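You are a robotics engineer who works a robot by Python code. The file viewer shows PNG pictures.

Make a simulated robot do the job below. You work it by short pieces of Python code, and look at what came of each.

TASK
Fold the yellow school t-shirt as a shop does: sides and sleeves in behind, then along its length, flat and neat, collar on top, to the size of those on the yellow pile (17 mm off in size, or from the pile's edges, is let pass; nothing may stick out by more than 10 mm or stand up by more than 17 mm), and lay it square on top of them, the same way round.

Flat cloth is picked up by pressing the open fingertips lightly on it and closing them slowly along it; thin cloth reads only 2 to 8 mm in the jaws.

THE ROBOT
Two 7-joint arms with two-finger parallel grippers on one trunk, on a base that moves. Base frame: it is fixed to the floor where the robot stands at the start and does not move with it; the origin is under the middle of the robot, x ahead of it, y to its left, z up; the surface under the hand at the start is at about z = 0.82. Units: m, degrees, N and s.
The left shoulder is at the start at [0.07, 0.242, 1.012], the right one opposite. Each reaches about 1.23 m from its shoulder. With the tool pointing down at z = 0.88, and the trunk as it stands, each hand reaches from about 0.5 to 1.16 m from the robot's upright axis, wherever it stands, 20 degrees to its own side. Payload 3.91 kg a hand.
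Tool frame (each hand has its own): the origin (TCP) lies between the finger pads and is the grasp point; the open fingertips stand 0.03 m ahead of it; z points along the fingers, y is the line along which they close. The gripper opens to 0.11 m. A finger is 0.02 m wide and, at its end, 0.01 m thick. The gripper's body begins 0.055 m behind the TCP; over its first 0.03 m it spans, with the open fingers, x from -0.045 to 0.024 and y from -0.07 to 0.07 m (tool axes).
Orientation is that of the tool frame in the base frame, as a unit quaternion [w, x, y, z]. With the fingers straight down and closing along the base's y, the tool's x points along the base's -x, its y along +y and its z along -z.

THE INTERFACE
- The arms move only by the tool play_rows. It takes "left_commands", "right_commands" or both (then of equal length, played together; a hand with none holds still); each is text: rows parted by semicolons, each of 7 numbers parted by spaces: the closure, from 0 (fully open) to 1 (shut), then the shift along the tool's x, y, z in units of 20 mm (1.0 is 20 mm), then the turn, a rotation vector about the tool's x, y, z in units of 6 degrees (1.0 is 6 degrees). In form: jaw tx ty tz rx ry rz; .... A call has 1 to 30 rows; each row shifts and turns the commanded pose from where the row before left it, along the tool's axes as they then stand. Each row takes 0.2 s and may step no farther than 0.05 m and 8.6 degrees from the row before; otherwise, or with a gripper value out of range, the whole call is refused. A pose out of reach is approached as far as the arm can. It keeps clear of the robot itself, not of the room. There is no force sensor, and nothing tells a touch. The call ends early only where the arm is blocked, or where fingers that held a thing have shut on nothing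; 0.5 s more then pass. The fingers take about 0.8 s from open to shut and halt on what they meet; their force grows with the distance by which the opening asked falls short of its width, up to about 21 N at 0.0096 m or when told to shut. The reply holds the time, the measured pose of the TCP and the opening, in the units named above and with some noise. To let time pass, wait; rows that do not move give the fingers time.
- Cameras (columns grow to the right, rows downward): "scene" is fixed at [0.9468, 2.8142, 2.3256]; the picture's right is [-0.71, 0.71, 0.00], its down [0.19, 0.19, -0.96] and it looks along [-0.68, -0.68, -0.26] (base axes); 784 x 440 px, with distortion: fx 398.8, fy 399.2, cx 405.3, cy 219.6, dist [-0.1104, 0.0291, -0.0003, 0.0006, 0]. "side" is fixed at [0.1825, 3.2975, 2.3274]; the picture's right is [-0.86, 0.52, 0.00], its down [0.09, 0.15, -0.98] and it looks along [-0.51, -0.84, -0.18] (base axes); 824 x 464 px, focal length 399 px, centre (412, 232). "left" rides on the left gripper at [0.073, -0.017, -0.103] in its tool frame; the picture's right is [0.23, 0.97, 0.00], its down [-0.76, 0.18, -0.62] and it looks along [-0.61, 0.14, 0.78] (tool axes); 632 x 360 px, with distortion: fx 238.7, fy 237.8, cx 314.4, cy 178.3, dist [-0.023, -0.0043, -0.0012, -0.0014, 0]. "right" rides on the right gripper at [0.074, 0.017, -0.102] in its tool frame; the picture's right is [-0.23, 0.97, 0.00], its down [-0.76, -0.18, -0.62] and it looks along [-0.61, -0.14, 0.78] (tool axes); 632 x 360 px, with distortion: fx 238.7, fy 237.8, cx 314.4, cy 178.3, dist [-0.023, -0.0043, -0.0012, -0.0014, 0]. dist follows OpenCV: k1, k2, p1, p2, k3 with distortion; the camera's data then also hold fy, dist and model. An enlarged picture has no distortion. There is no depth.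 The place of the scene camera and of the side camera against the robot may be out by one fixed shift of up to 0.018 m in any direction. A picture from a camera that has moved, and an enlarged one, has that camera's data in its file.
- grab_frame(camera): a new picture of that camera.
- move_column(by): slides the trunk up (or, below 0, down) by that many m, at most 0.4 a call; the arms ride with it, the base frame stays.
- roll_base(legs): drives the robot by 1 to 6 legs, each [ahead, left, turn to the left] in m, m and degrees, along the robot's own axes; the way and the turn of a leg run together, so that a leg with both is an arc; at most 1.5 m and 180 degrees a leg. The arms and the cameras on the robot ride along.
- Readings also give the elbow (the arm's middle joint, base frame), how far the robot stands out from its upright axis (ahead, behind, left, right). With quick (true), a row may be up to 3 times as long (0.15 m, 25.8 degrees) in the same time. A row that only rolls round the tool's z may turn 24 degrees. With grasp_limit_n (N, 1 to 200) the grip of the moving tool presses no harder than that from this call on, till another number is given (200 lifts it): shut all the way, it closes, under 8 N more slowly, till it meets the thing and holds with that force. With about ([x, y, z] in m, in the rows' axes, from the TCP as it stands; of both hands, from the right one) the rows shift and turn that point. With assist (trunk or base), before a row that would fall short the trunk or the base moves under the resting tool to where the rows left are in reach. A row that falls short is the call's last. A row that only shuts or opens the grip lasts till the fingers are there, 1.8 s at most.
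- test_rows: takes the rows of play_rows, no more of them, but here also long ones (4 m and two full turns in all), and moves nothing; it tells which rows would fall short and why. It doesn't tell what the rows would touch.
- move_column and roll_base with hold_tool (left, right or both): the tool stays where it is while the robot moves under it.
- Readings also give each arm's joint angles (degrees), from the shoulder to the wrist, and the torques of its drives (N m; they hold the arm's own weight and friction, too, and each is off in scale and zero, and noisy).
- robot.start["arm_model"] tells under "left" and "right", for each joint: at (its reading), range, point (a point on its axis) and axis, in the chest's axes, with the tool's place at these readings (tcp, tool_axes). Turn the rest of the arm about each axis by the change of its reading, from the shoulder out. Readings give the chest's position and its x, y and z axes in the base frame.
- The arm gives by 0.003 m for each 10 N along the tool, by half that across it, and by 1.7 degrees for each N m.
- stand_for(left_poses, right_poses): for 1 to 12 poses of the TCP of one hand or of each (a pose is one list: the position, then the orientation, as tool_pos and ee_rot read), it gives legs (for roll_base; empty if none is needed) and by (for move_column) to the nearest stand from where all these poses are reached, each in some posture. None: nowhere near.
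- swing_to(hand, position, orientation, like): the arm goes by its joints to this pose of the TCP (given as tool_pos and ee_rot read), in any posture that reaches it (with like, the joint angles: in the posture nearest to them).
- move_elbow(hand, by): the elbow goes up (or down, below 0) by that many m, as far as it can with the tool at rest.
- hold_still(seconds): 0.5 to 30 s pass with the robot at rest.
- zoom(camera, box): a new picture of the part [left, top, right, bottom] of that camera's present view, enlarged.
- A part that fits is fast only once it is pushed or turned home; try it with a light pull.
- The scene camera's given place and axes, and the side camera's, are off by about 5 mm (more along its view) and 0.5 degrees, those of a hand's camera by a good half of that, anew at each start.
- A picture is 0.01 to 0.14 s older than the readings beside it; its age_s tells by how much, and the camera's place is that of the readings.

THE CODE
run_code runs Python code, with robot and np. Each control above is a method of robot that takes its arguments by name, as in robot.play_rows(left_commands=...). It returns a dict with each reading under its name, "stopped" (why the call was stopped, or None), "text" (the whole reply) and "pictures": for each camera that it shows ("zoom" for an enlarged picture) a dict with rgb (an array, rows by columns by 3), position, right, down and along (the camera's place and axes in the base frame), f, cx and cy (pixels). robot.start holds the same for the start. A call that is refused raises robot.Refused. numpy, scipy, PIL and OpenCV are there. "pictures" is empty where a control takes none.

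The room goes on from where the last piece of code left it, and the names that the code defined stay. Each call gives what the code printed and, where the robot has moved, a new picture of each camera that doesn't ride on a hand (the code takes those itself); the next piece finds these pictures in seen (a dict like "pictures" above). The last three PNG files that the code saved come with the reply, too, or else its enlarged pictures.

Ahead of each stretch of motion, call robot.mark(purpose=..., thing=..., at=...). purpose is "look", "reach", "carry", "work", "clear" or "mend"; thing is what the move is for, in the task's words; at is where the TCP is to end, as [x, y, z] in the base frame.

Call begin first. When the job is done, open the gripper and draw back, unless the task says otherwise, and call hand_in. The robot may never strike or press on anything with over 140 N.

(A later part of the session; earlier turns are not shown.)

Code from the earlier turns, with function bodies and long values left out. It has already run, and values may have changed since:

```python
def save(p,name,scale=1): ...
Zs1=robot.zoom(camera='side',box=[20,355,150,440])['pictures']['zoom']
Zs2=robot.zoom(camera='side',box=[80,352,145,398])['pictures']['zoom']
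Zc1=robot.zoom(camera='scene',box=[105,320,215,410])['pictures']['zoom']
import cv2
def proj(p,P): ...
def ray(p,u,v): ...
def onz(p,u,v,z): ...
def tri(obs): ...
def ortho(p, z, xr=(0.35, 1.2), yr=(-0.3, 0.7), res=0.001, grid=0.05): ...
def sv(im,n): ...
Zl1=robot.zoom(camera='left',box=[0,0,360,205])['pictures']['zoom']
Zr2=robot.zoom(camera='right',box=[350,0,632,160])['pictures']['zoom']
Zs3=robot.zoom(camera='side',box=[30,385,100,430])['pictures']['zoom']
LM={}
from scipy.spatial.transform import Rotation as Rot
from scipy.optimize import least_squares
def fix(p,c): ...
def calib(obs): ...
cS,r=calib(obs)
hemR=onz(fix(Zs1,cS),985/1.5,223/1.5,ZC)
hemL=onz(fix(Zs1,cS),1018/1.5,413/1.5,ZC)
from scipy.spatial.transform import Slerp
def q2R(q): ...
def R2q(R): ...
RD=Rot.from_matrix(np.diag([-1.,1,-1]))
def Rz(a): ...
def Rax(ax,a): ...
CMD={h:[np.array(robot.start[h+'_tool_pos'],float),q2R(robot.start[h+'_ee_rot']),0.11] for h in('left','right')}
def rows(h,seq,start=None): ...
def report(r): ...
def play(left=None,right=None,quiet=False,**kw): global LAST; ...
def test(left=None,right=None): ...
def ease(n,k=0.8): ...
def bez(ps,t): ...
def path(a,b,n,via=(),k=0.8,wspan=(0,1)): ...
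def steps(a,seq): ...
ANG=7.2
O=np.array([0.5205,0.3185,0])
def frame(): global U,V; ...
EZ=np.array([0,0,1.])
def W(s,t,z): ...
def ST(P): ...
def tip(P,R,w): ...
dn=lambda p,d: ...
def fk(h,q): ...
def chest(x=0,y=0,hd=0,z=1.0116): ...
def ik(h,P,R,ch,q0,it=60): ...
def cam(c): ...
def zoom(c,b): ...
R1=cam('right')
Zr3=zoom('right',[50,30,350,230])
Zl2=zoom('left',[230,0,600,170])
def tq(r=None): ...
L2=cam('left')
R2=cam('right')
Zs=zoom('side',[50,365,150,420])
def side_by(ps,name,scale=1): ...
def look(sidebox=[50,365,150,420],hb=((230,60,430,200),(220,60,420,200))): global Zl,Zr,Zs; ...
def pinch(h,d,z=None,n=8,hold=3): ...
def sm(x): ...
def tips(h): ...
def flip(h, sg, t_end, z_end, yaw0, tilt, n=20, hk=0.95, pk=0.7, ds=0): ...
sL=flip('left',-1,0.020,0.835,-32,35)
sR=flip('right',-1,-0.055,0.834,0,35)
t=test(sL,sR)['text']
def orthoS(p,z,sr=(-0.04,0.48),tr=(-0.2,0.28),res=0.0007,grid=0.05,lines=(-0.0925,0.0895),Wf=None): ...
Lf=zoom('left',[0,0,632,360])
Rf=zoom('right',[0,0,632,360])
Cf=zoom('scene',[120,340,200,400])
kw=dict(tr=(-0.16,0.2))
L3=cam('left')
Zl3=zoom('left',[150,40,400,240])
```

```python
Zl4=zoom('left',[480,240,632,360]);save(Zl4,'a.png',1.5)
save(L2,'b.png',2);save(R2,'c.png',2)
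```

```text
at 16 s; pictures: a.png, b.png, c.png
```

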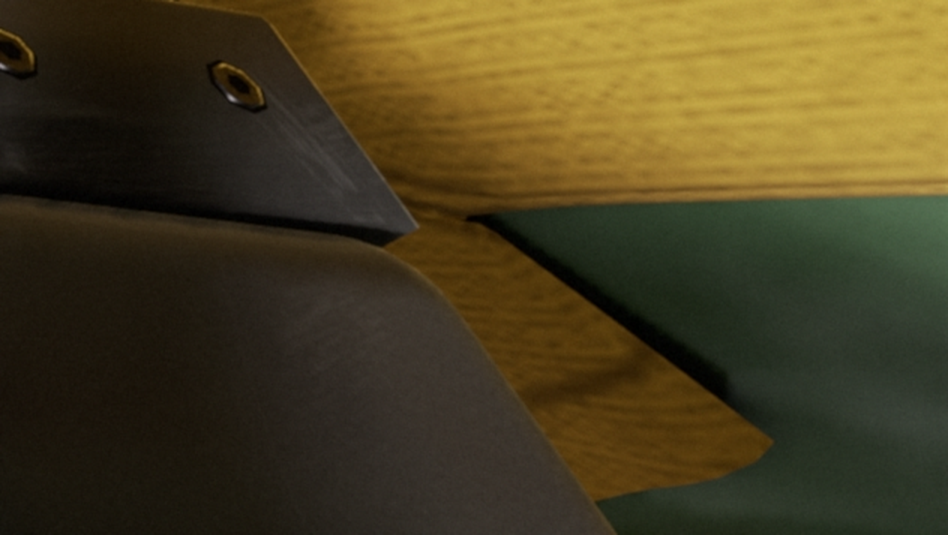

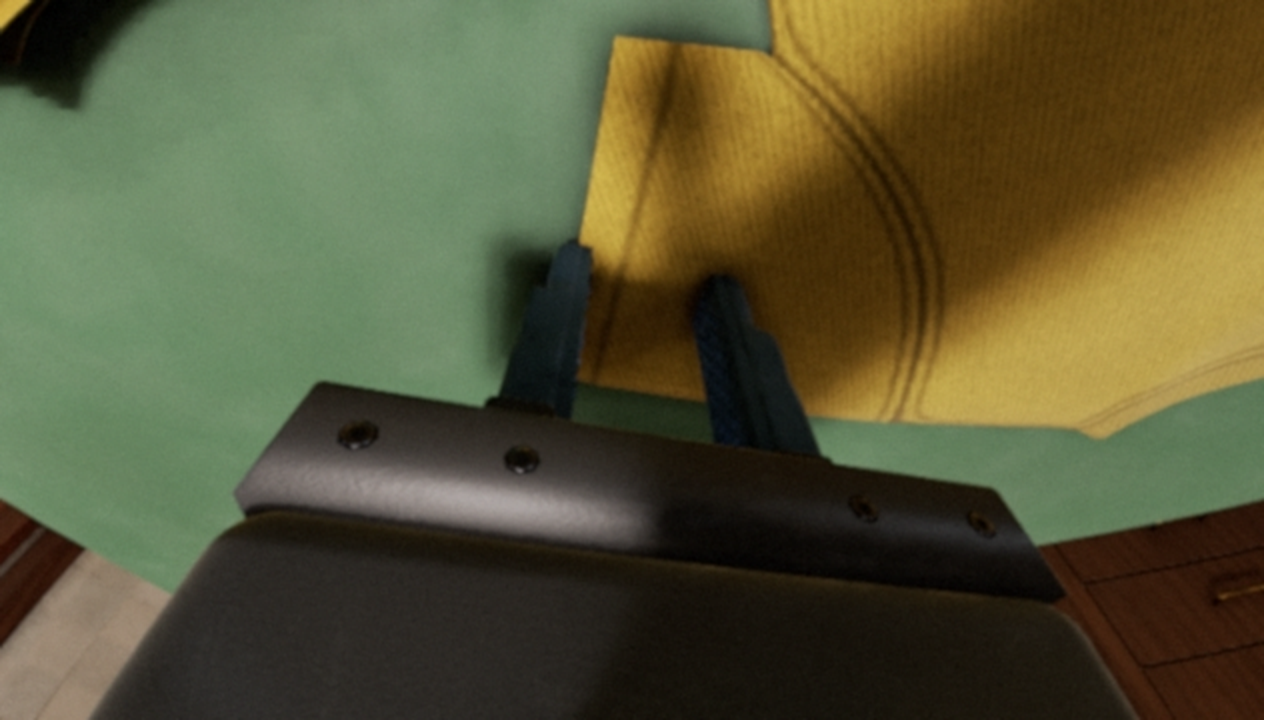

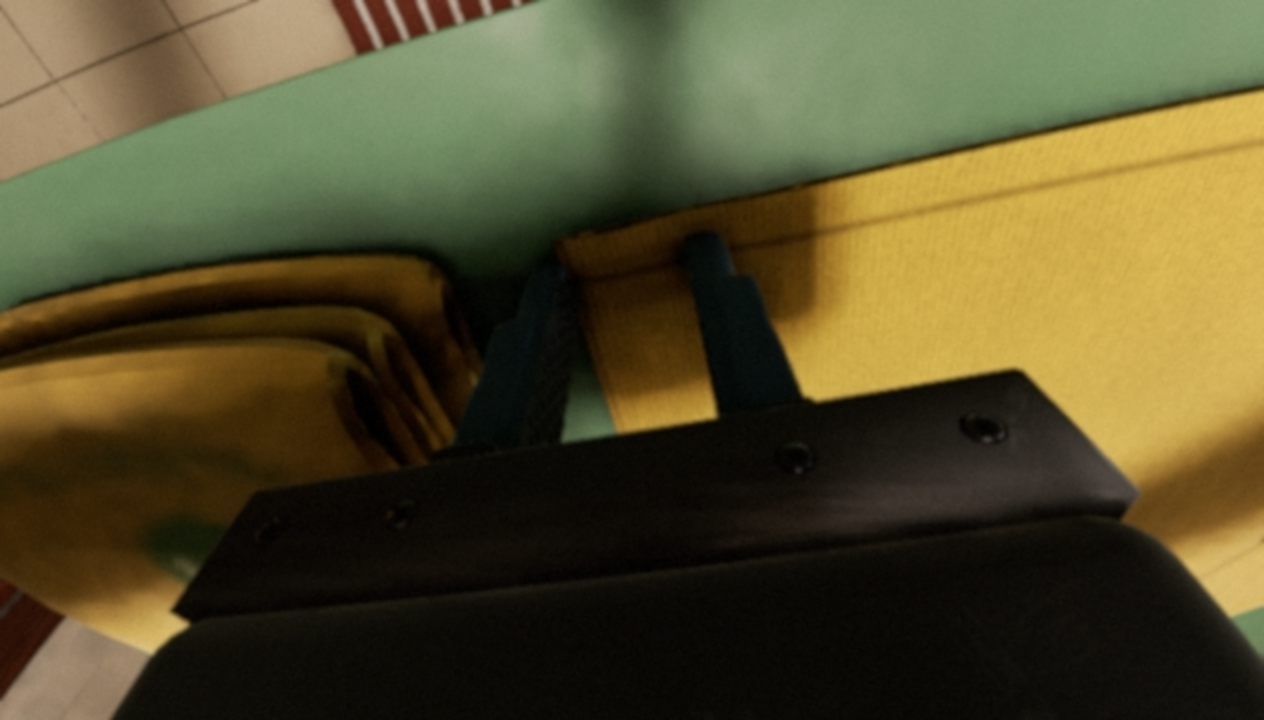

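```python
def fixh(p,c):
    q=dict(p);M=np.array([p['right'],p['down'],p['along']]).T;M2=M@Rot.from_rotvec(c[:3]).as_matrix()
    q['right'],q['down'],q['along']=M2.T;q['position']=p['position']+M@c[3:6];return q
OB=[]
def ad(cn,p,sc,**k):
    for n,(u,v) in k.items():OB.append((cn,p,n,(u+0.5)/sc-0.5,(v+0.5)/sc-0.5))
ad('left',Zl1,2,Rsl_low=(294,437),Rsl_up=(279,559),Rpit=(378,465),Lpit=(963,519),Lsl_low=(1025,503),Lsh=(924,690),Lsl_up=(1103,630))
ad('left',Zl2,2,Rsl_low=(262,123),Rsl_up=(197,478),Rpit=(400,136),colR=(796,571),colL=(1109,490),Rsh=(560,545))
ad('left',L2,2,Rsl_low=(615,37),Rpit=(772,54),colR=(1103,437),Rsh=(897,421))
ad('left',Zl3,2,colR=(410,326));ad('left',Zl4,1.5,Lpit=(468,217),Lsl_low=(774,441))
ad('right',Zr2,2,Rsl_low=(182,320),Rsl_up=(93,551),Rpit=(272,325),Lsh=(1032,392),colR=(540,613),colL=(776,545))
ad('right',Zr3,2,hemR=(955,103),Rsl_low=(1024,616),Rpit=(1094,623))
ad('right',R1,2,Lsl_low=(1103,323),Lsl_up=(1129,388),Lpit=(1052,341))
ad('right',R2,2,hemR=(555,241))
ad('side',Zs3,1.5,Rsl_low=(905,112),Rsl_up=(642,126),Rpit=(860,169),Lpit=(848,578),Lsl_low=(892,605),colR=(221,483),colL=(192,629),Rsh=(388,329))
ad('side',Zs1,1.5,hemR=(985,223),hemL=(1018,413));ad('side',Zs2,2,hemR=(1172,611))
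ad('scene',Zc1,1.5,hemR=(617,221),hemL=(769,360),Lsl_low=(468,532),Lpit=(436,526))
names=sorted({o[2] for o in OB});cams=['left','right','side','scene']
X0={**LM,'hemR':hemR,'hemL':hemL,'Lsl_up':np.array([.821,.618,.819]),'Rsh':np.array([.94,.23,.819])}
def unpack(x):
    C={c:x[6*i:6*i+6] for i,c in enumerate(cams)};zc=x[24]
    return C,zc,{n:np.r_[x[25+3*i:27+3*i],zc+x[27+3*i]] for i,n in enumerate(names)}
def res(x):
    C,zc,X=unpack(x);r=[]
    for cn,p,n,u,v in OB:
        q=(fixh if cn in('left','right') else fix)(p,C[cn]);d=(X[n]-q['position'])@q['along']
        r+=list((proj(q,X[n])-[u,v])/p['f']*d/0.001)
    for c in cams:r+=list(C[c][:3]/(0.005 if c in('left','right') else 0.009))+list(C[c][3:]/(0.003 if c in('left','right') else 0.012))
    r+=list(x[27::3]/0.001)
    return np.array(r)
x0=np.r_[np.zeros(24),0.818,np.concatenate([np.r_[X0[n][:2],0] for n in names])]
s=least_squares(res,x0,x_scale=0.01,loss='soft_l1');CC,zc,XL=unpack(s.x)
print('zc',zc);[print(c,CC[c].round(4)) for c in cams]
for n in names:print(n,XL[n].round(4),ST(XL[n]).round(4))
print([(o[0][0],o[2],*s.fun[2*i:2*i+2].round(1)) for i,o in enumerate(OB) if np.abs(s.fun[2*i:2*i+2]).max()>1.2])
# fingertips in the left camera
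q=fixh(Zl2,CC['left']);Pm=np.array([0.8567,0.1359,0.9768]);Rm=q2R([-0.003,0.216,0.976,0.0])
for (u,v),xx in(((214,492),0.01),((408,535),0.01),((375,612),-0.01)):
    o,d=ray(q,u/2,v/2);o=Rm.inv().apply(o-Pm);d=Rm.inv().apply(d);print((o+d*(xx-o[0])/d[0]).round(4))
```

```text
zc 0.8211063024650106
left [ 0.     -0.0038 -0.0039 -0.0049  0.002  -0.0001]
right [-0.0004 -0.0024  0.0021 -0.0004  0.0015  0.0072]
side [-0.0001  0.0015  0.0012  0.0028 -0.0051  0.0028]
scene [ 0.0064 -0.0025 -0.0002 -0.0022  0.0015  0.002 ]
Lpit [0.7609 0.5117 0.8206] [0.2627 0.1616]
Lsh [0.909  0.5002 0.8224] [0.4082 0.1316]
Lsl_low [0.7425 0.5448 0.8226] [0.2486 0.1967]
Lsl_up [0.8256 0.6124 0.8212] [0.3395 0.2533]
Rpit [0.805  0.1766 0.8201] [ 0.2645 -0.1765]
Rsh [0.9458 0.2233 0.8215] [ 0.41   -0.1477]
Rsl_low [0.7943 0.1391 0.8218] [ 0.2491 -0.2123]
Rsl_up [0.8896 0.0941 0.8216] [ 0.3381 -0.2689]
colL [0.9646 0.4201 0.8195] [0.4533 0.0452]
colR [0.9772 0.3151 0.8202] [ 0.4527 -0.0607]
hemL [0.5036 0.4772 0.8209] [0.0031 0.1596]
hemR [0.5452 0.1474 0.821 ] [ 0.0031 -0.1728]
[('l', 'Lpit', np.float64(1.4), np.float64(-0.9)), ('l', 'Rsl_up', np.float64(-0.2), np.float64(-1.6)), ('l', 'colR', np.float64(-1.5), np.float64(0.2)), ('l', 'colR', np.float64(-1.8), np.float64(1.8)), ('l', 'Lpit', np.float64(2.6), np.float64(-0.4)), ('r', 'hemR', np.float64(2.2), np.float64(0.1)), ('r', 'hemR', np.float64(-1.6), np.float64(0.1)), ('s', 'Rsl_up', np.float64(-1.4), np.float64(0.6)), ('s', 'Lpit', np.float64(-2.1), np.float64(-0.7))]
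[ 0.01   -0.0191  0.0223]
[0.01   0.0175 0.0219]
[-0.01    0.018   0.0254]
at 16 s; pictures: none, as the robot has not moved
```

```python
PmR=np.array([0.5574,0.1748,1.0356]);RmR=q2R([0.002,-0.064,0.998,0.001])
FT=[('left',Zl2,(214,492),Pm+Rm.apply([0.01,-0.018,0.03])),('left',Zl2,(408,535),Pm+Rm.apply([0.01,0.018,0.03])),('left',Zl2,(375,612),Pm+Rm.apply([-0.01,0.018,0.03])),
('right',Zr3,(1144,323),PmR+RmR.apply([0.01,0.0185,0.03])),('right',Zr3,(921,372),PmR+RmR.apply([0.01,-0.0185,0.03])),('right',Zr3,(952,462),PmR+RmR.apply([-0.01,-0.0185,0.03]))]
for cn,p,uv,X in FT:print(cn,uv,(proj(p,X)*2).round(0))
def res2(x):
    r=list(res(x));C,zc,X=unpack(x)
    for cn,p,uv,P in FT:
        q=fixh(p,C[cn]);r+=list((proj(q,P)-np.array(uv)/2)/p['f']*0.145/0.0008)
    return np.array(r)
s=least_squares(res2,x0,x_scale=0.01,loss='soft_l1');CC,zc,XL=unpack(s.x)
print('zc',zc);[print(c,CC[c].round(4)) for c in cams]
for n in names:print(n,XL[n].round(4),ST(XL[n]).round(4))
print([(o[0][0],o[2],s.fun[2*i:2*i+2].round(1).tolist()) for i,o in enumerate(OB) if np.abs(s.fun[2*i:2*i+2]).max()>1.2],s.fun[-12:].round(1))
```

```text
left (214, 492) [192. 485.]
left (408, 535) [376. 525.]
left (375, 612) [346. 608.]
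right (1144, 323) [1132.  328.]
right (921, 372) [931. 372.]
right (952, 462) [963. 461.]
zc 0.8176828020328479
left [-0.0025 -0.0031 -0.0026 -0.0048 -0.0013  0.0017]
right [-0.0002 -0.003   0.0033  0.0003 -0.0014  0.0099]
side [ 0.0004  0.0005 -0.0001  0.0045 -0.0042  0.0003]
scene [ 0.0071 -0.0034 -0.0014 -0.0007  0.003   0.0019]
Lpit [0.7607 0.5117 0.8168] [0.2625 0.1615]
Lsh [0.9089 0.5005 0.8191] [0.4082 0.1319]
Lsl_low [0.7425 0.545  0.8188] [0.2487 0.1969]
Lsl_up [0.8257 0.6128 0.8176] [0.3396 0.2537]
Rpit [0.8043 0.1771 0.8167] [ 0.2638 -0.1759]
Rsh [0.9452 0.2239 0.8182] [ 0.4095 -0.1471]
Rsl_low [0.7934 0.1397 0.8183] [ 0.2484 -0.2116]
Rsl_up [0.8888 0.0946 0.8183] [ 0.3373 -0.2683]
colL [0.9642 0.4206 0.8164] [0.453  0.0457]
colR [0.9767 0.3153 0.8173] [ 0.4522 -0.0604]
hemL [0.5033 0.4785 0.8174] [0.003  0.1609]
hemR [0.5445 0.1484 0.8175] [ 0.0025 -0.1717]
[('l', 'Rsl_up', [-0.2, -1.7]), ('l', 'colR', [-1.9, 0.4]), ('l', 'colR', [-0.2, 3.4]), ('l', 'Lpit', [3.6, 0.3]), ('r', 'hemR', [2.4, 0.1]), ('r', 'Lpit', [-0.8, 1.3]), ('r', 'hemR', [-1.4, 0.2]), ('s', 'Rsl_low', [1.2, 0.3]), ('s', 'Rsl_up', [-1.4, 0.7]), ('s', 'Lpit', [-2.1, -0.8])] [ 1.5 -0.9 -0.7 -1.6 -0.5  0.1 -1.2 -0.4  0.4 -0.6  1.3  0.6]
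at 16 s; pictures: none, as the robot has not moved
```

```python
Zs_old=Zs;cS_old=cS.copy()
CC['right'][5]=0.005
cS=CC['side'];cC=CC['scene']
def cam(c):
    p=robot.grab_frame(camera=c)['pictures'][c];return (fixh if c in('left','right') else fix)(p,CC[c])
def zoom(c,b):
    p=robot.zoom(camera=c,box=[int(x) for x in b])['pictures']['zoom'];return (fixh if c in('left','right') else fix)(p,CC[c])
O=O+0.002*U-0.0055*V
Za=zoom('side',[35,395,95,429]);Zb=zoom('left',[150,0,400,200]);Zc=zoom('right',[270,70,400,150])
save(Za,'a.png',1.5);save(Zb,'b.png',2)
kw=dict(tr=(-0.16,0.2),lines=(-0.091,0.091))
side_by([orthoS(cam('left'),0.819,**kw),orthoS(zoom('right',[120,0,632,290]),0.821,**kw),orthoS(zoom('side',[30,365,150,433]),0.819,**kw)],'c.png')
```

```text
at 16 s; pictures: a.png, b.png, c.png
```

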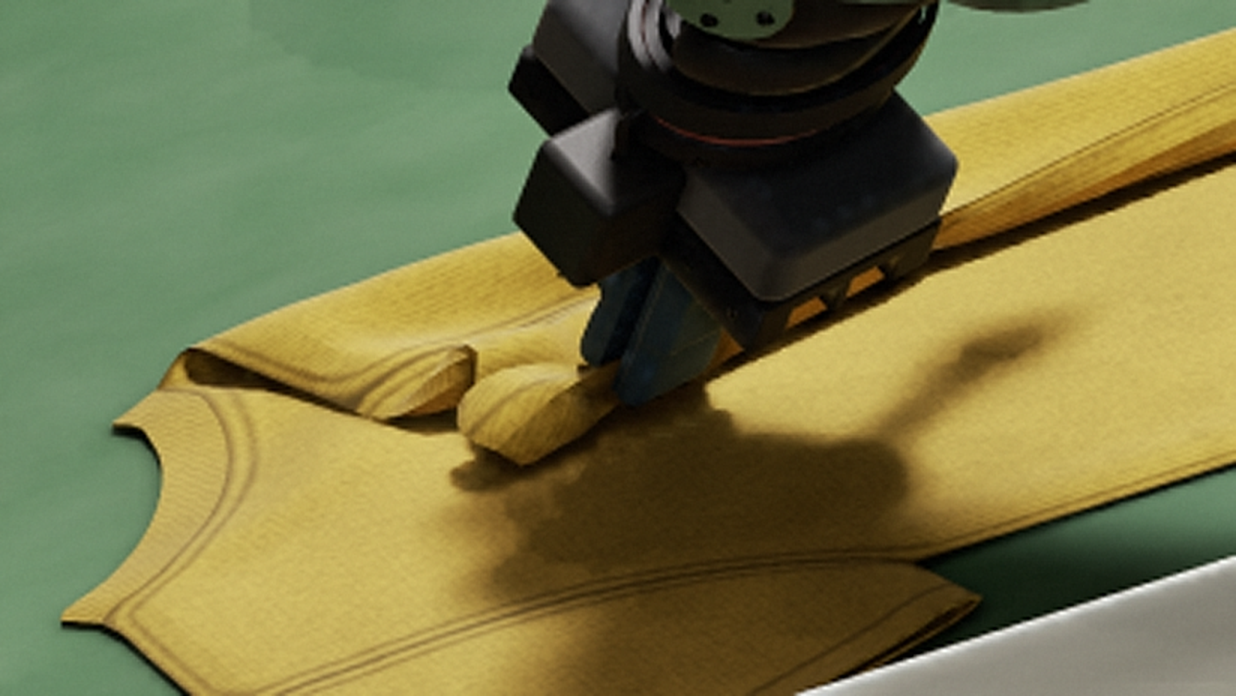

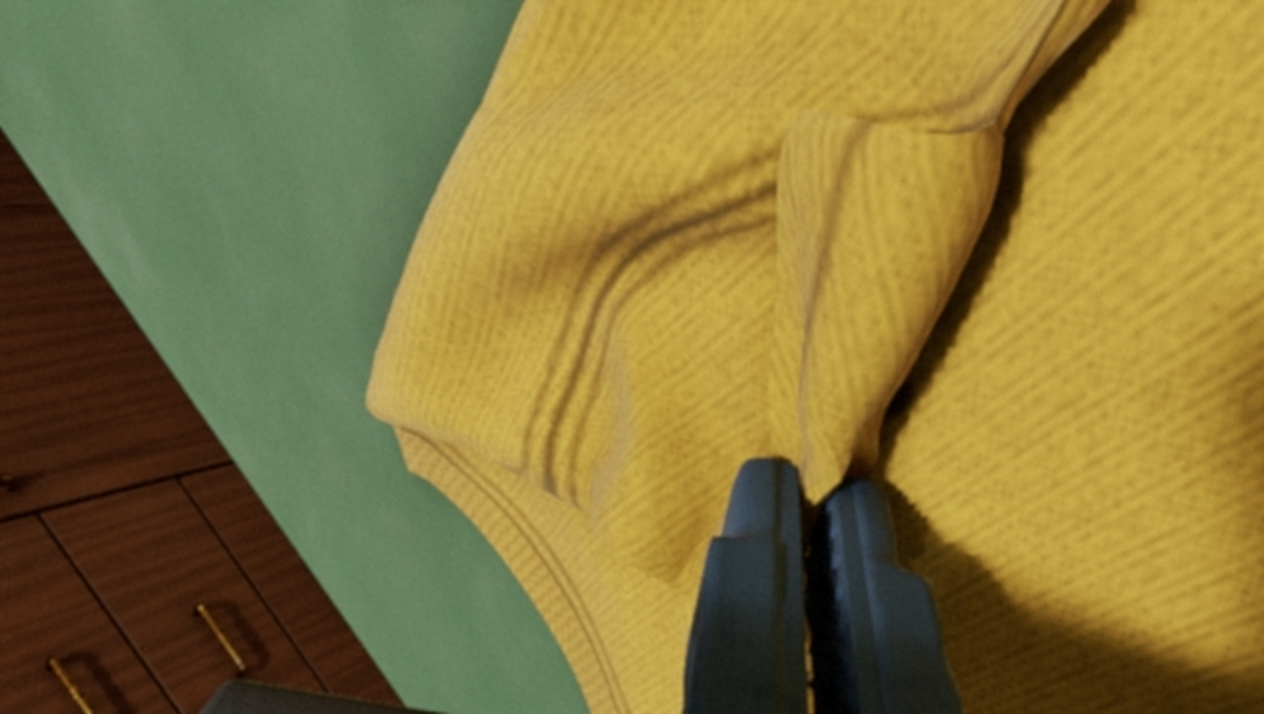

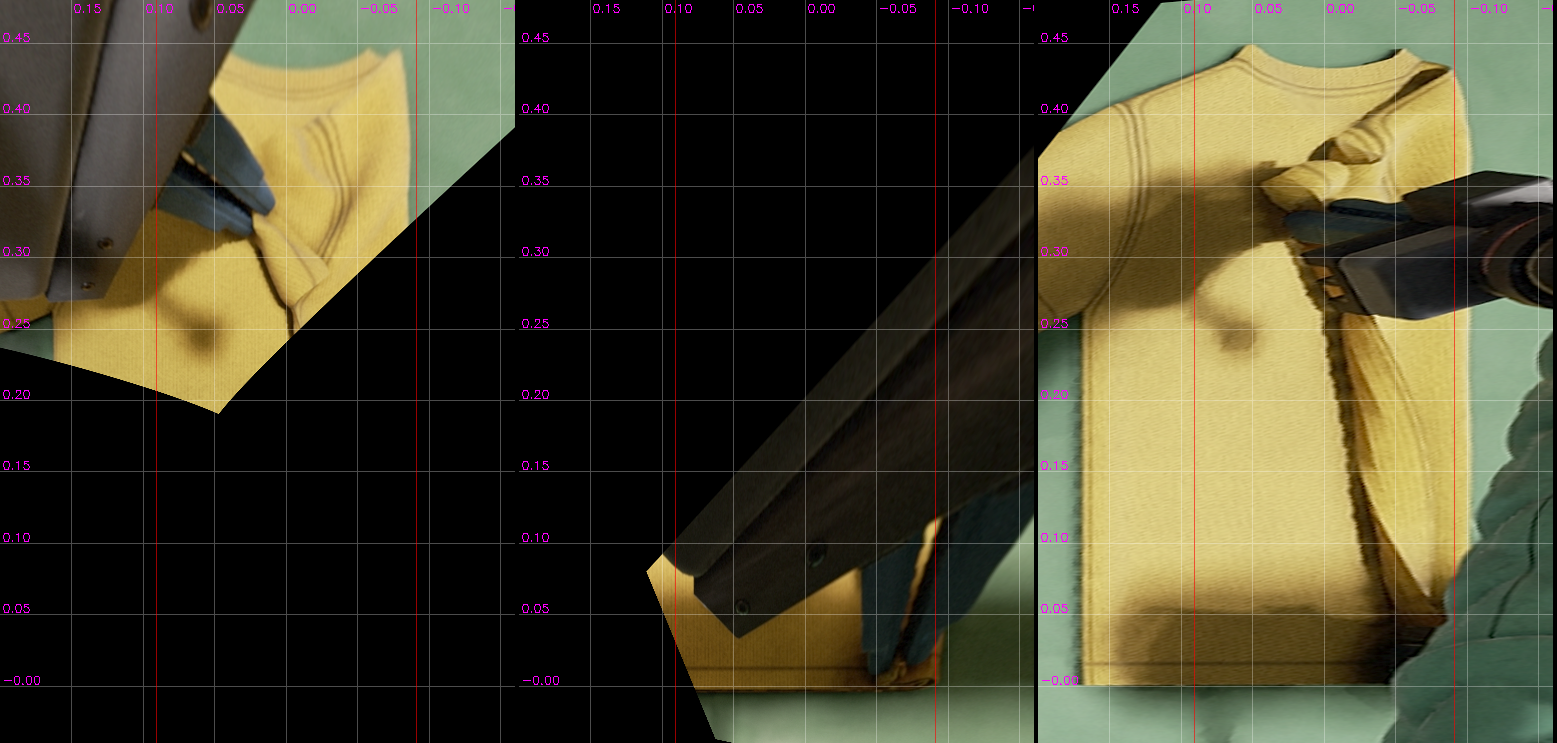

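```python
print(ST(tips('left')),ST(tips('right')))
a=CMD['left'];b=(a[0]-0.021*V-0.001*EZ,a[1],0)
robot.mark(purpose='work',thing='yellow t-shirt, set the right fold line',at=list(b[0]))
sL=path(a,b,8,via=[a[0]-0.008*V+0.035*EZ,b[0]-0.008*V+0.035*EZ])
r=play(sL)
def look2(sb=[30,365,150,433],z=0.822):
    global Lf,Rf,Zs
    Lf=cam('left');Rf=cam('right');Zs=zoom('side',sb)
    side_by([orthoS(Lf,z,**kw),orthoS(Rf,z,**kw),orthoS(Zs,z,**kw)],'a.png');save(Zs,'b.png',1.5);side_by([Lf,Rf],'c.png',1.3)
look2()
```

```text
[0.32183855 0.0255    ] [ 0.016  -0.0495]
left [0.8295 0.3703 0.8593] err mm [-1.5 -1.1  0.7] deg [ 0.3 -0.1 -0.1] w 0.005 elb [0.329, 0.7071, 1.114]
right [0.5417 0.2817 0.8592] err mm [-1.4 -1.6  0.6] deg [ 0.2 -0.  -0.1] w 0.005 elb [0.541, -0.074, 1.221]
t 17.4 stopped None
at 18 s; pictures: scene, side, a.png, b.png, c.png
```

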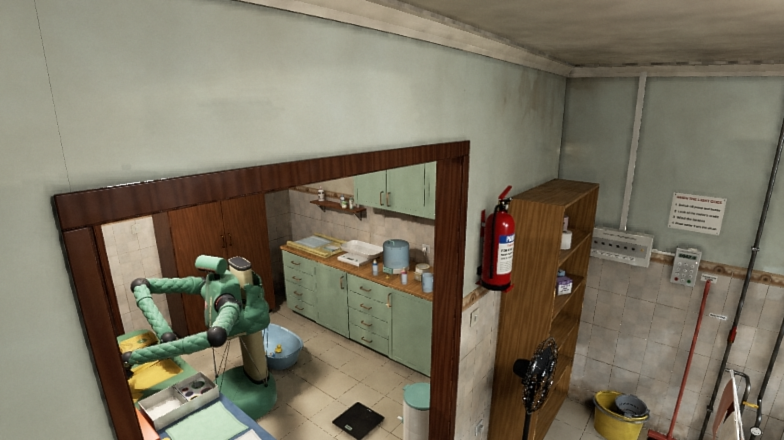

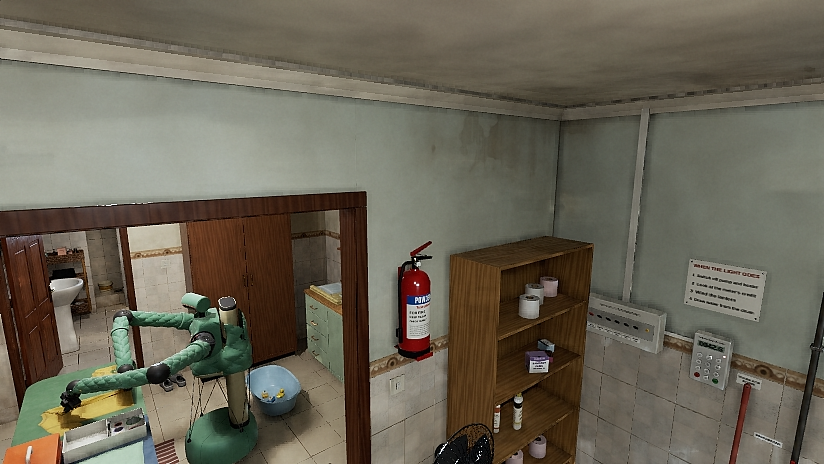

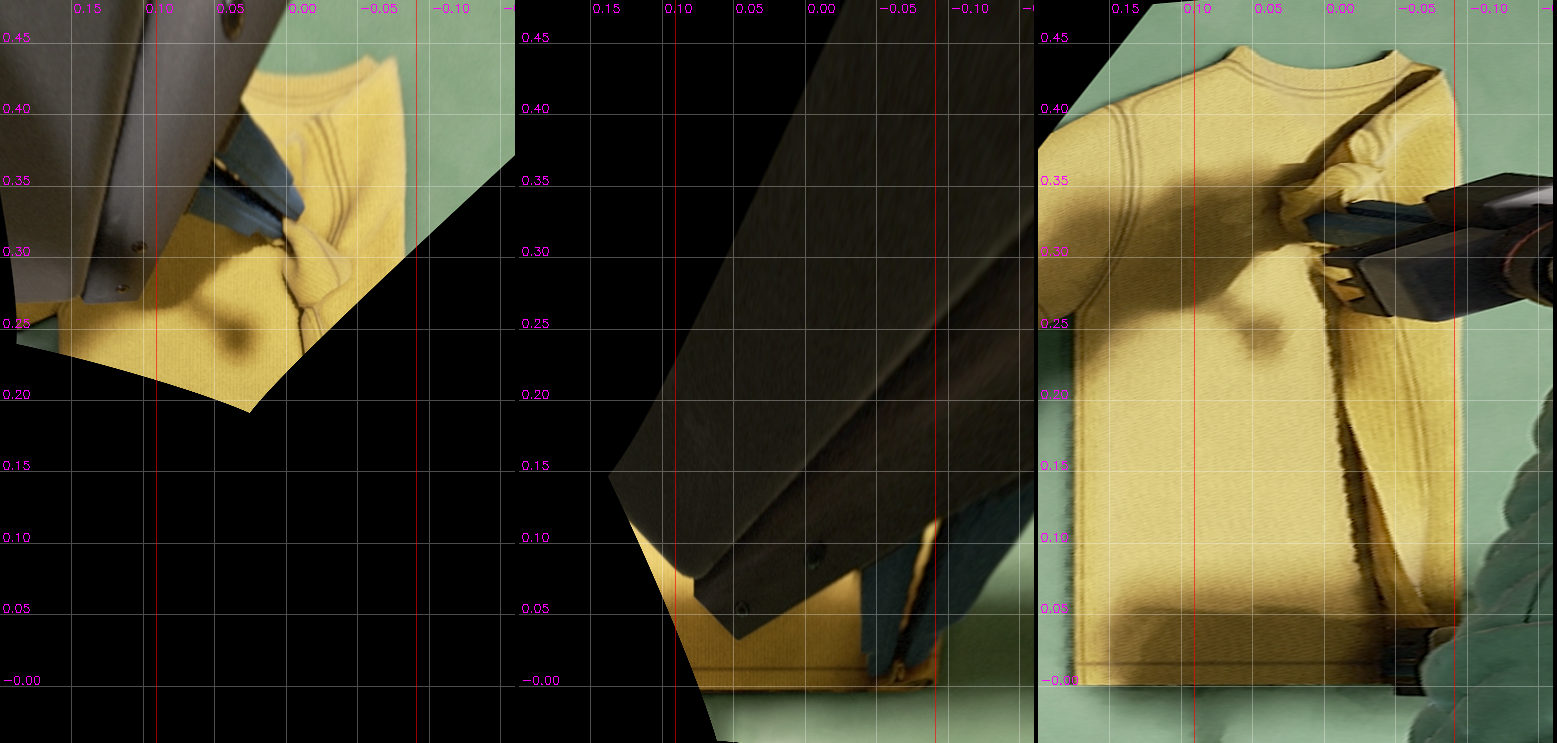

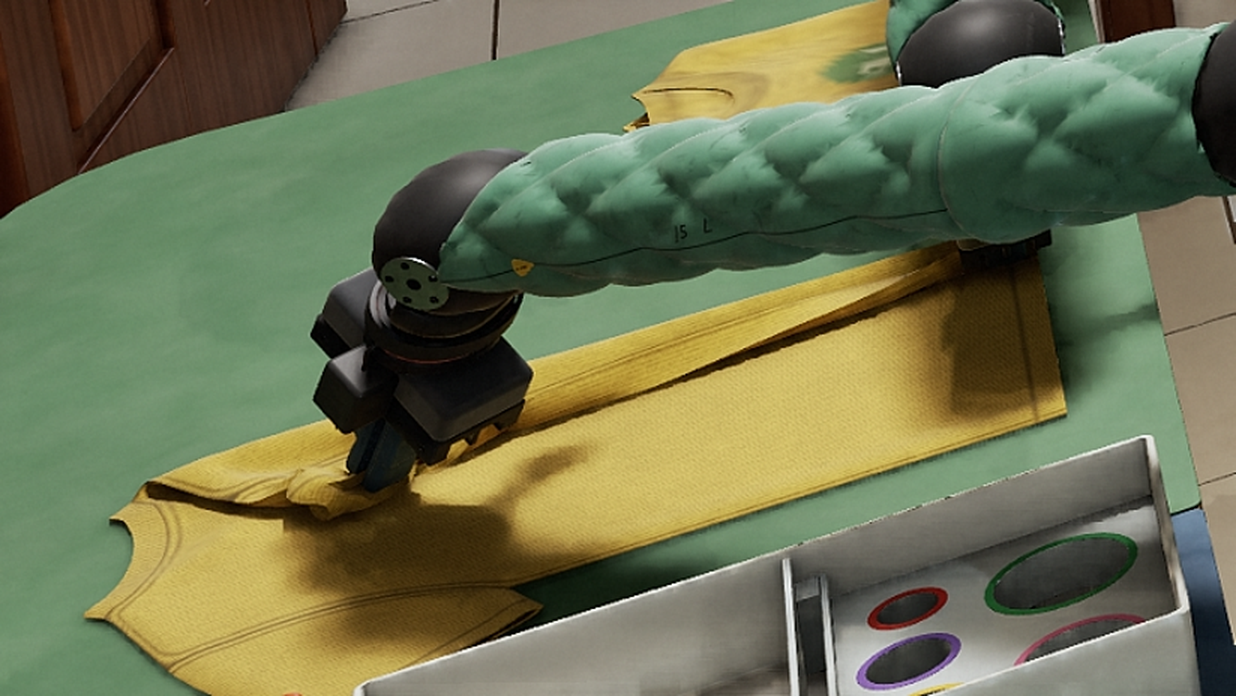

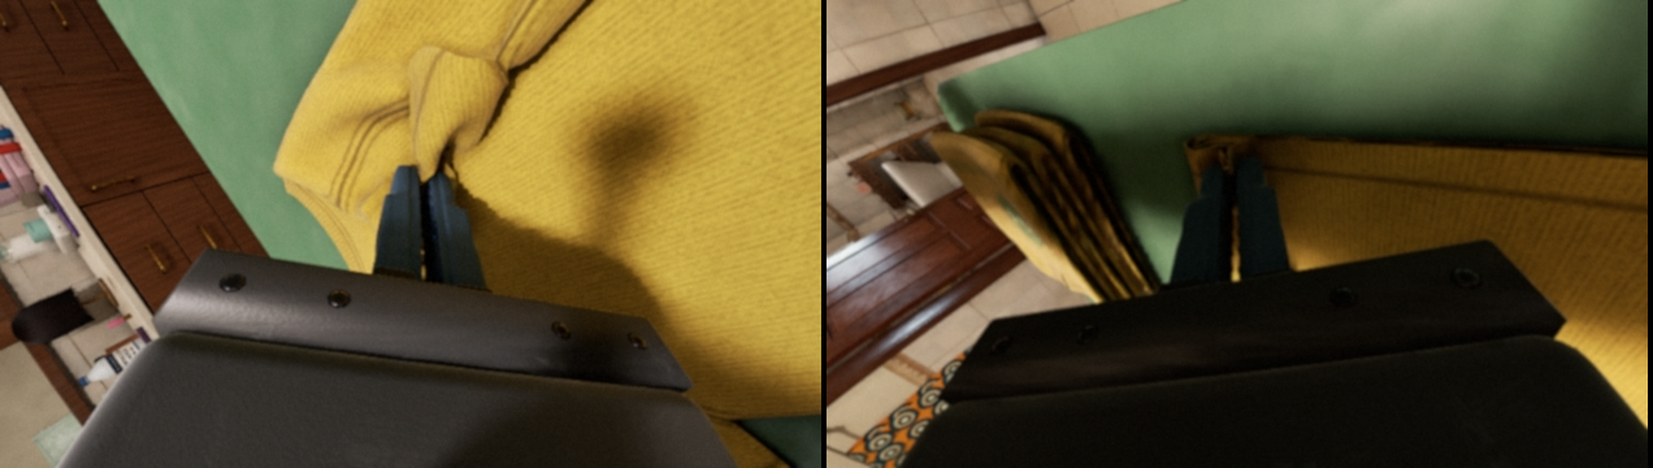

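```python
def orient(yaw,pit,tilt): return Rz(ANG+yaw)*Rax([0,1,0],-pit)*Rax([1,0,0],tilt)*RD
from scipy.interpolate import CubicSpline, PchipInterpolator
def spline(keys,n,k=0.8,times=None,w=0):
    # keys: rows of (s,t,z,yaw,pitch,tilt) for the fingertips
    K=np.array(keys,float);T=np.array(times if times is not None else np.linspace(0,1,len(K)))
    f=CubicSpline(T,K,bc_type='natural')
    return [tip(W(*f(x)[:3]),orient(*f(x)[3:6]),f(x)[6] if K.shape[1]>6 else w) for x in ease(n,k)]
upL=spline([(0.322,0.0045,0.834,32,0,-35),(0.322,-0.025,0.893,20,12,-24),(0.322,-0.088,0.923,2,18,-10),(0.322,-0.152,0.912,-12,16,0)],12)
upR=spline([(0.016,-0.0495,0.834,0,0,-35),(0.016,-0.060,0.847,0,0,-26),(0.016,-0.078,0.855,0,0,-16),(0.016,-0.098,0.855,0,0,-8)],12)
dnL=spline([(0.322,-0.152,0.912,-12,16,0),(0.322,-0.095,0.892,2,14,-18),(0.322,-0.035,0.868,20,8,-33),(0.322,0.014,0.836,32,0,-40)],14)
dnR=spline([(0.016,-0.098,0.855,0,0,-8),(0.016,-0.083,0.850,0,0,-20),(0.016,-0.066,0.844,0,0,-33),(0.016,-0.051,0.835,0,0,-40)],14)
print(steps(CMD['left'],upL+dnL),steps(CMD['right'],upR+dnR),[round(np.linalg.norm((a[0]+a[1].apply([0,0,.03]))-(b[0]+b[1].apply([0,0,.03]))),3) for a,b in zip(upL+dnL,upR+dnR)][::2])
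t=test(upL+dnL,upR+dnR)['text'];print(t)
if t.startswith('every'):
    robot.mark(purpose='mend',thing='yellow t-shirt, lay the right side again on its fold line',at=list(dnL[-1][0]))
    r=play(upL+dnL,upR+dnR);look2()
```

```text
(np.float64(0.0276), np.float64(7.75)) (np.float64(0.0092), np.float64(4.28)) [np.float64(0.311), np.float64(0.311), np.float64(0.312), np.float64(0.313), np.float64(0.315), np.float64(0.316), np.float64(0.315), np.float64(0.313), np.float64(0.31), np.float64(0.308), np.float64(0.309), np.float64(0.311), np.float64(0.312)]
every row is in reach
left [0.8268 0.3822 0.8597] err mm [-1.9 -0.3  0.7] deg [ 0.1 -0.1  0. ] w 0.0046 elb [0.311, 0.72, 1.098]
right [0.542  0.282  0.8593] err mm [-1.  -1.8  1.3] deg [ 0.   0.1 -0. ] w 0.0048 elb [0.533, -0.055, 1.223]
t 23.2 stopped None
at 23 s; pictures: scene, side, a.png, b.png, c.png
```

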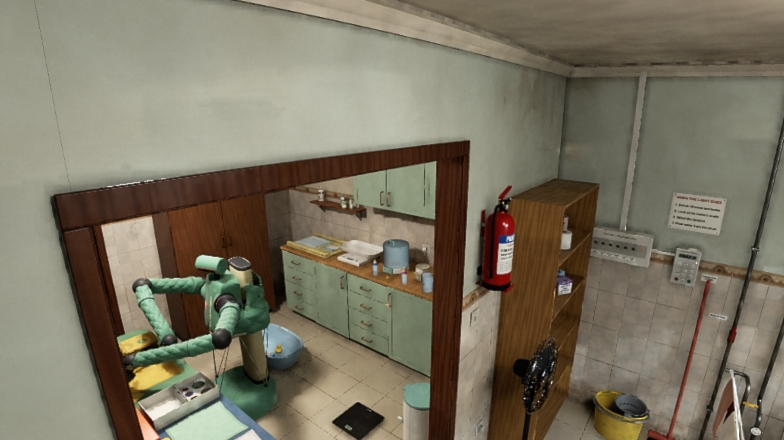

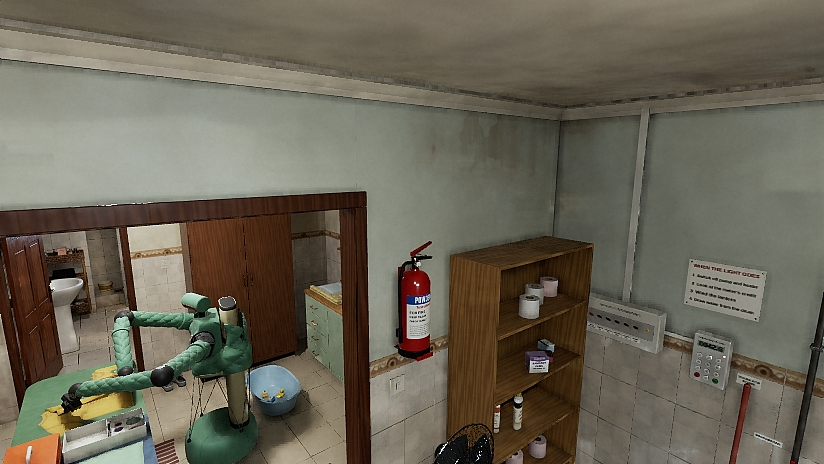

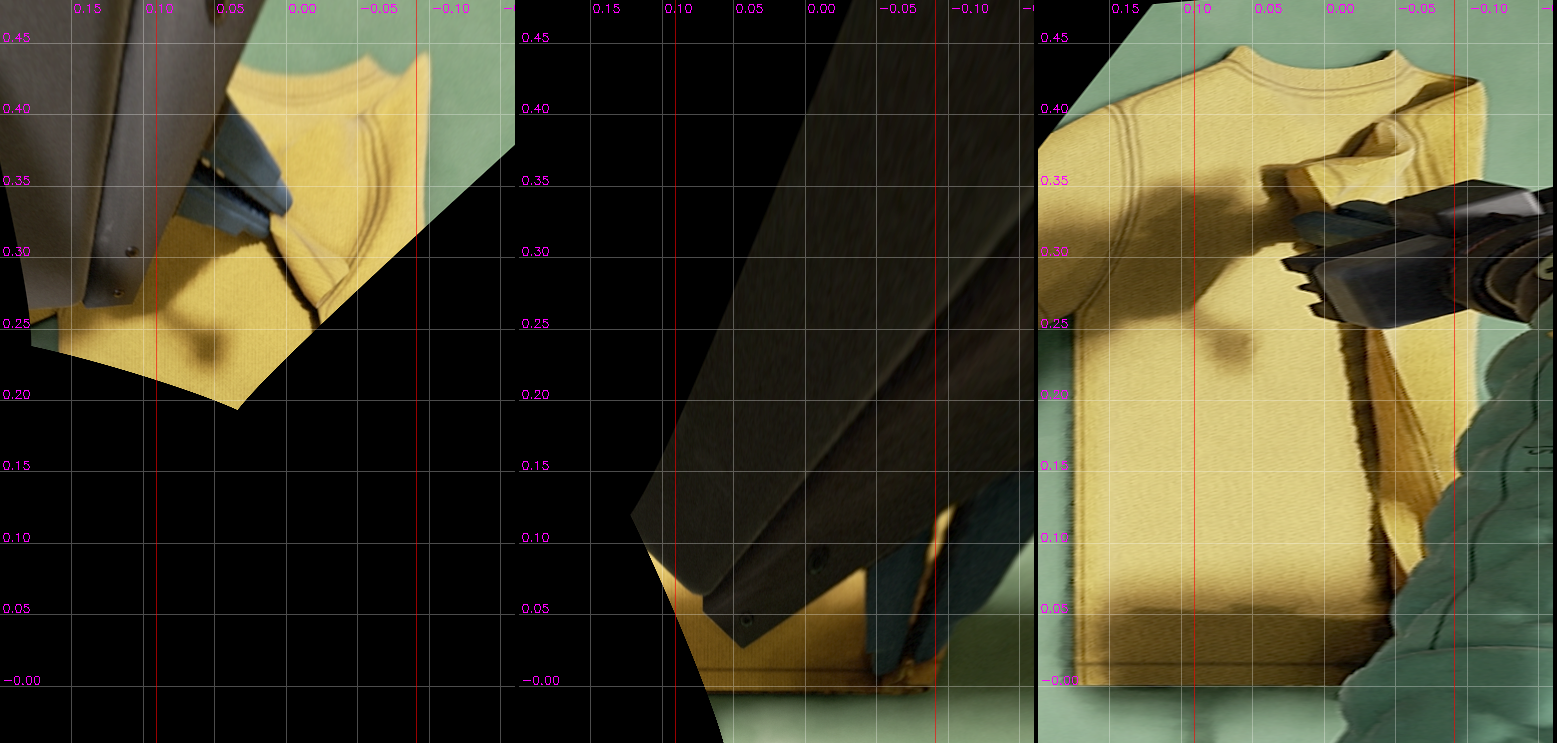

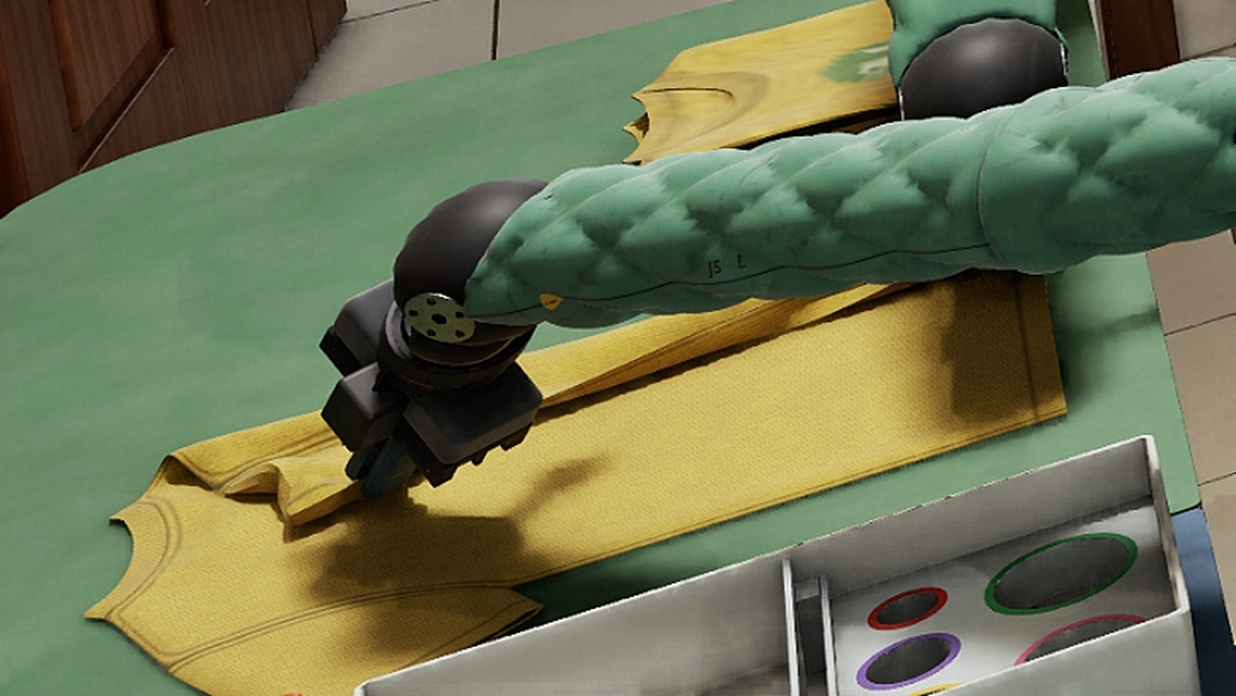

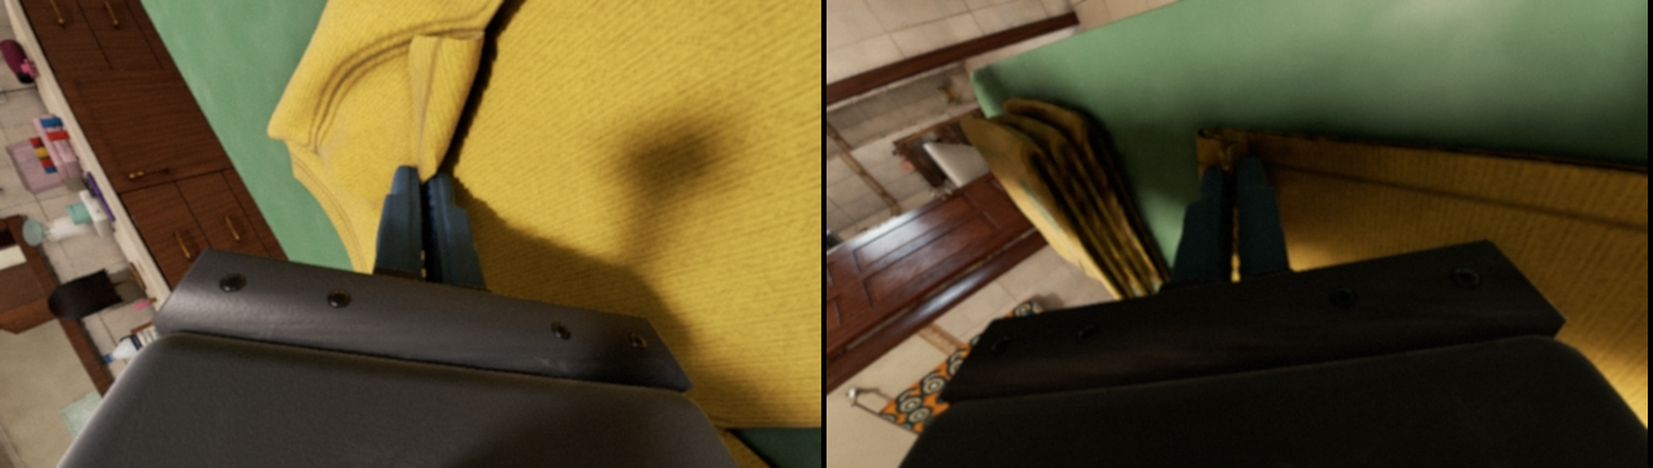

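```python
def release(h,sg,yaw,tilt0,s0,t0,z0,zs,go,n1=9):
    d=ST(O+Rz(ANG+yaw).apply([0,-sg,0]));out=[]
    for i in range(1,n1+1):
        x=i/n1;w=0.005+0.028*sm(i/4);tl=tilt0*(1-sm(i/7.5));a=0.016*sm(i/4)+go*np.clip((i-2)/(n1-2),0,1)
        z=max(zs,z0+(w/2+0.01)*np.sin(np.radians(abs(tl)))-0.0125*np.sin(np.radians(abs(tilt0))))
        out.append(tip(W(s0+d[0]*a,t0+d[1]*a,z),orient(yaw,0,tl),w))
    return out
rl=release('left',-1,32,-40,0.322,0.014,0.836,0.832,0.04);rr=release('right',-1,0,-40,0.016,-0.051,0.835,0.832,0.04)
hL=tip(W(0.30,0.17,0.95),orient(32,0,0),0.036);hR=tip(W(0.016,0.10,0.95),orient(0,0,0),0.036)
def leave(a,b,n,via):
    sl=Slerp([0,1],Rot.concatenate([a[1],b[1]]));ts=np.sin(np.arange(1,n+1)/n*np.pi/2)
    return [(bez([a[0],*via,b[0]],t),sl(min(t,1)),a[2]+(b[2]-a[2])*t) for t in ts]
sL=rl+leave(rl[-1],hL,8,[rl[-1][0]+0.015*V+0.025*EZ]);sR=rr+leave(rr[-1],hR,8,[rr[-1][0]+0.015*V+0.025*EZ])
print(steps(CMD['left'],sL),steps(CMD['right'],sR))
robot.mark(purpose='clear',thing='yellow t-shirt, let go of the right side',at=list(hL[0]))
r=play(sL,sR);kw['tr']=(-0.13,0.28);look2()
```

```text
(np.float64(0.0284), np.float64(7.92)) (np.float64(0.0267), np.float64(7.92))
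left [0.7983 0.5192 0.9809] err mm [-1.2 -0.4  0.9] deg [-0.2 -0.1 -0. ] w 0.0355 elb [0.32, 0.699, 1.163]
right [0.5256 0.4128 0.9813] err mm [-0.9 -1.7  1.3] deg [-0.2 -0.   0. ] w 0.0362 elb [0.544, -0.089, 1.226]
t 27.1 stopped None
at 27 s; pictures: scene, side, a.png, b.png, c.png
```

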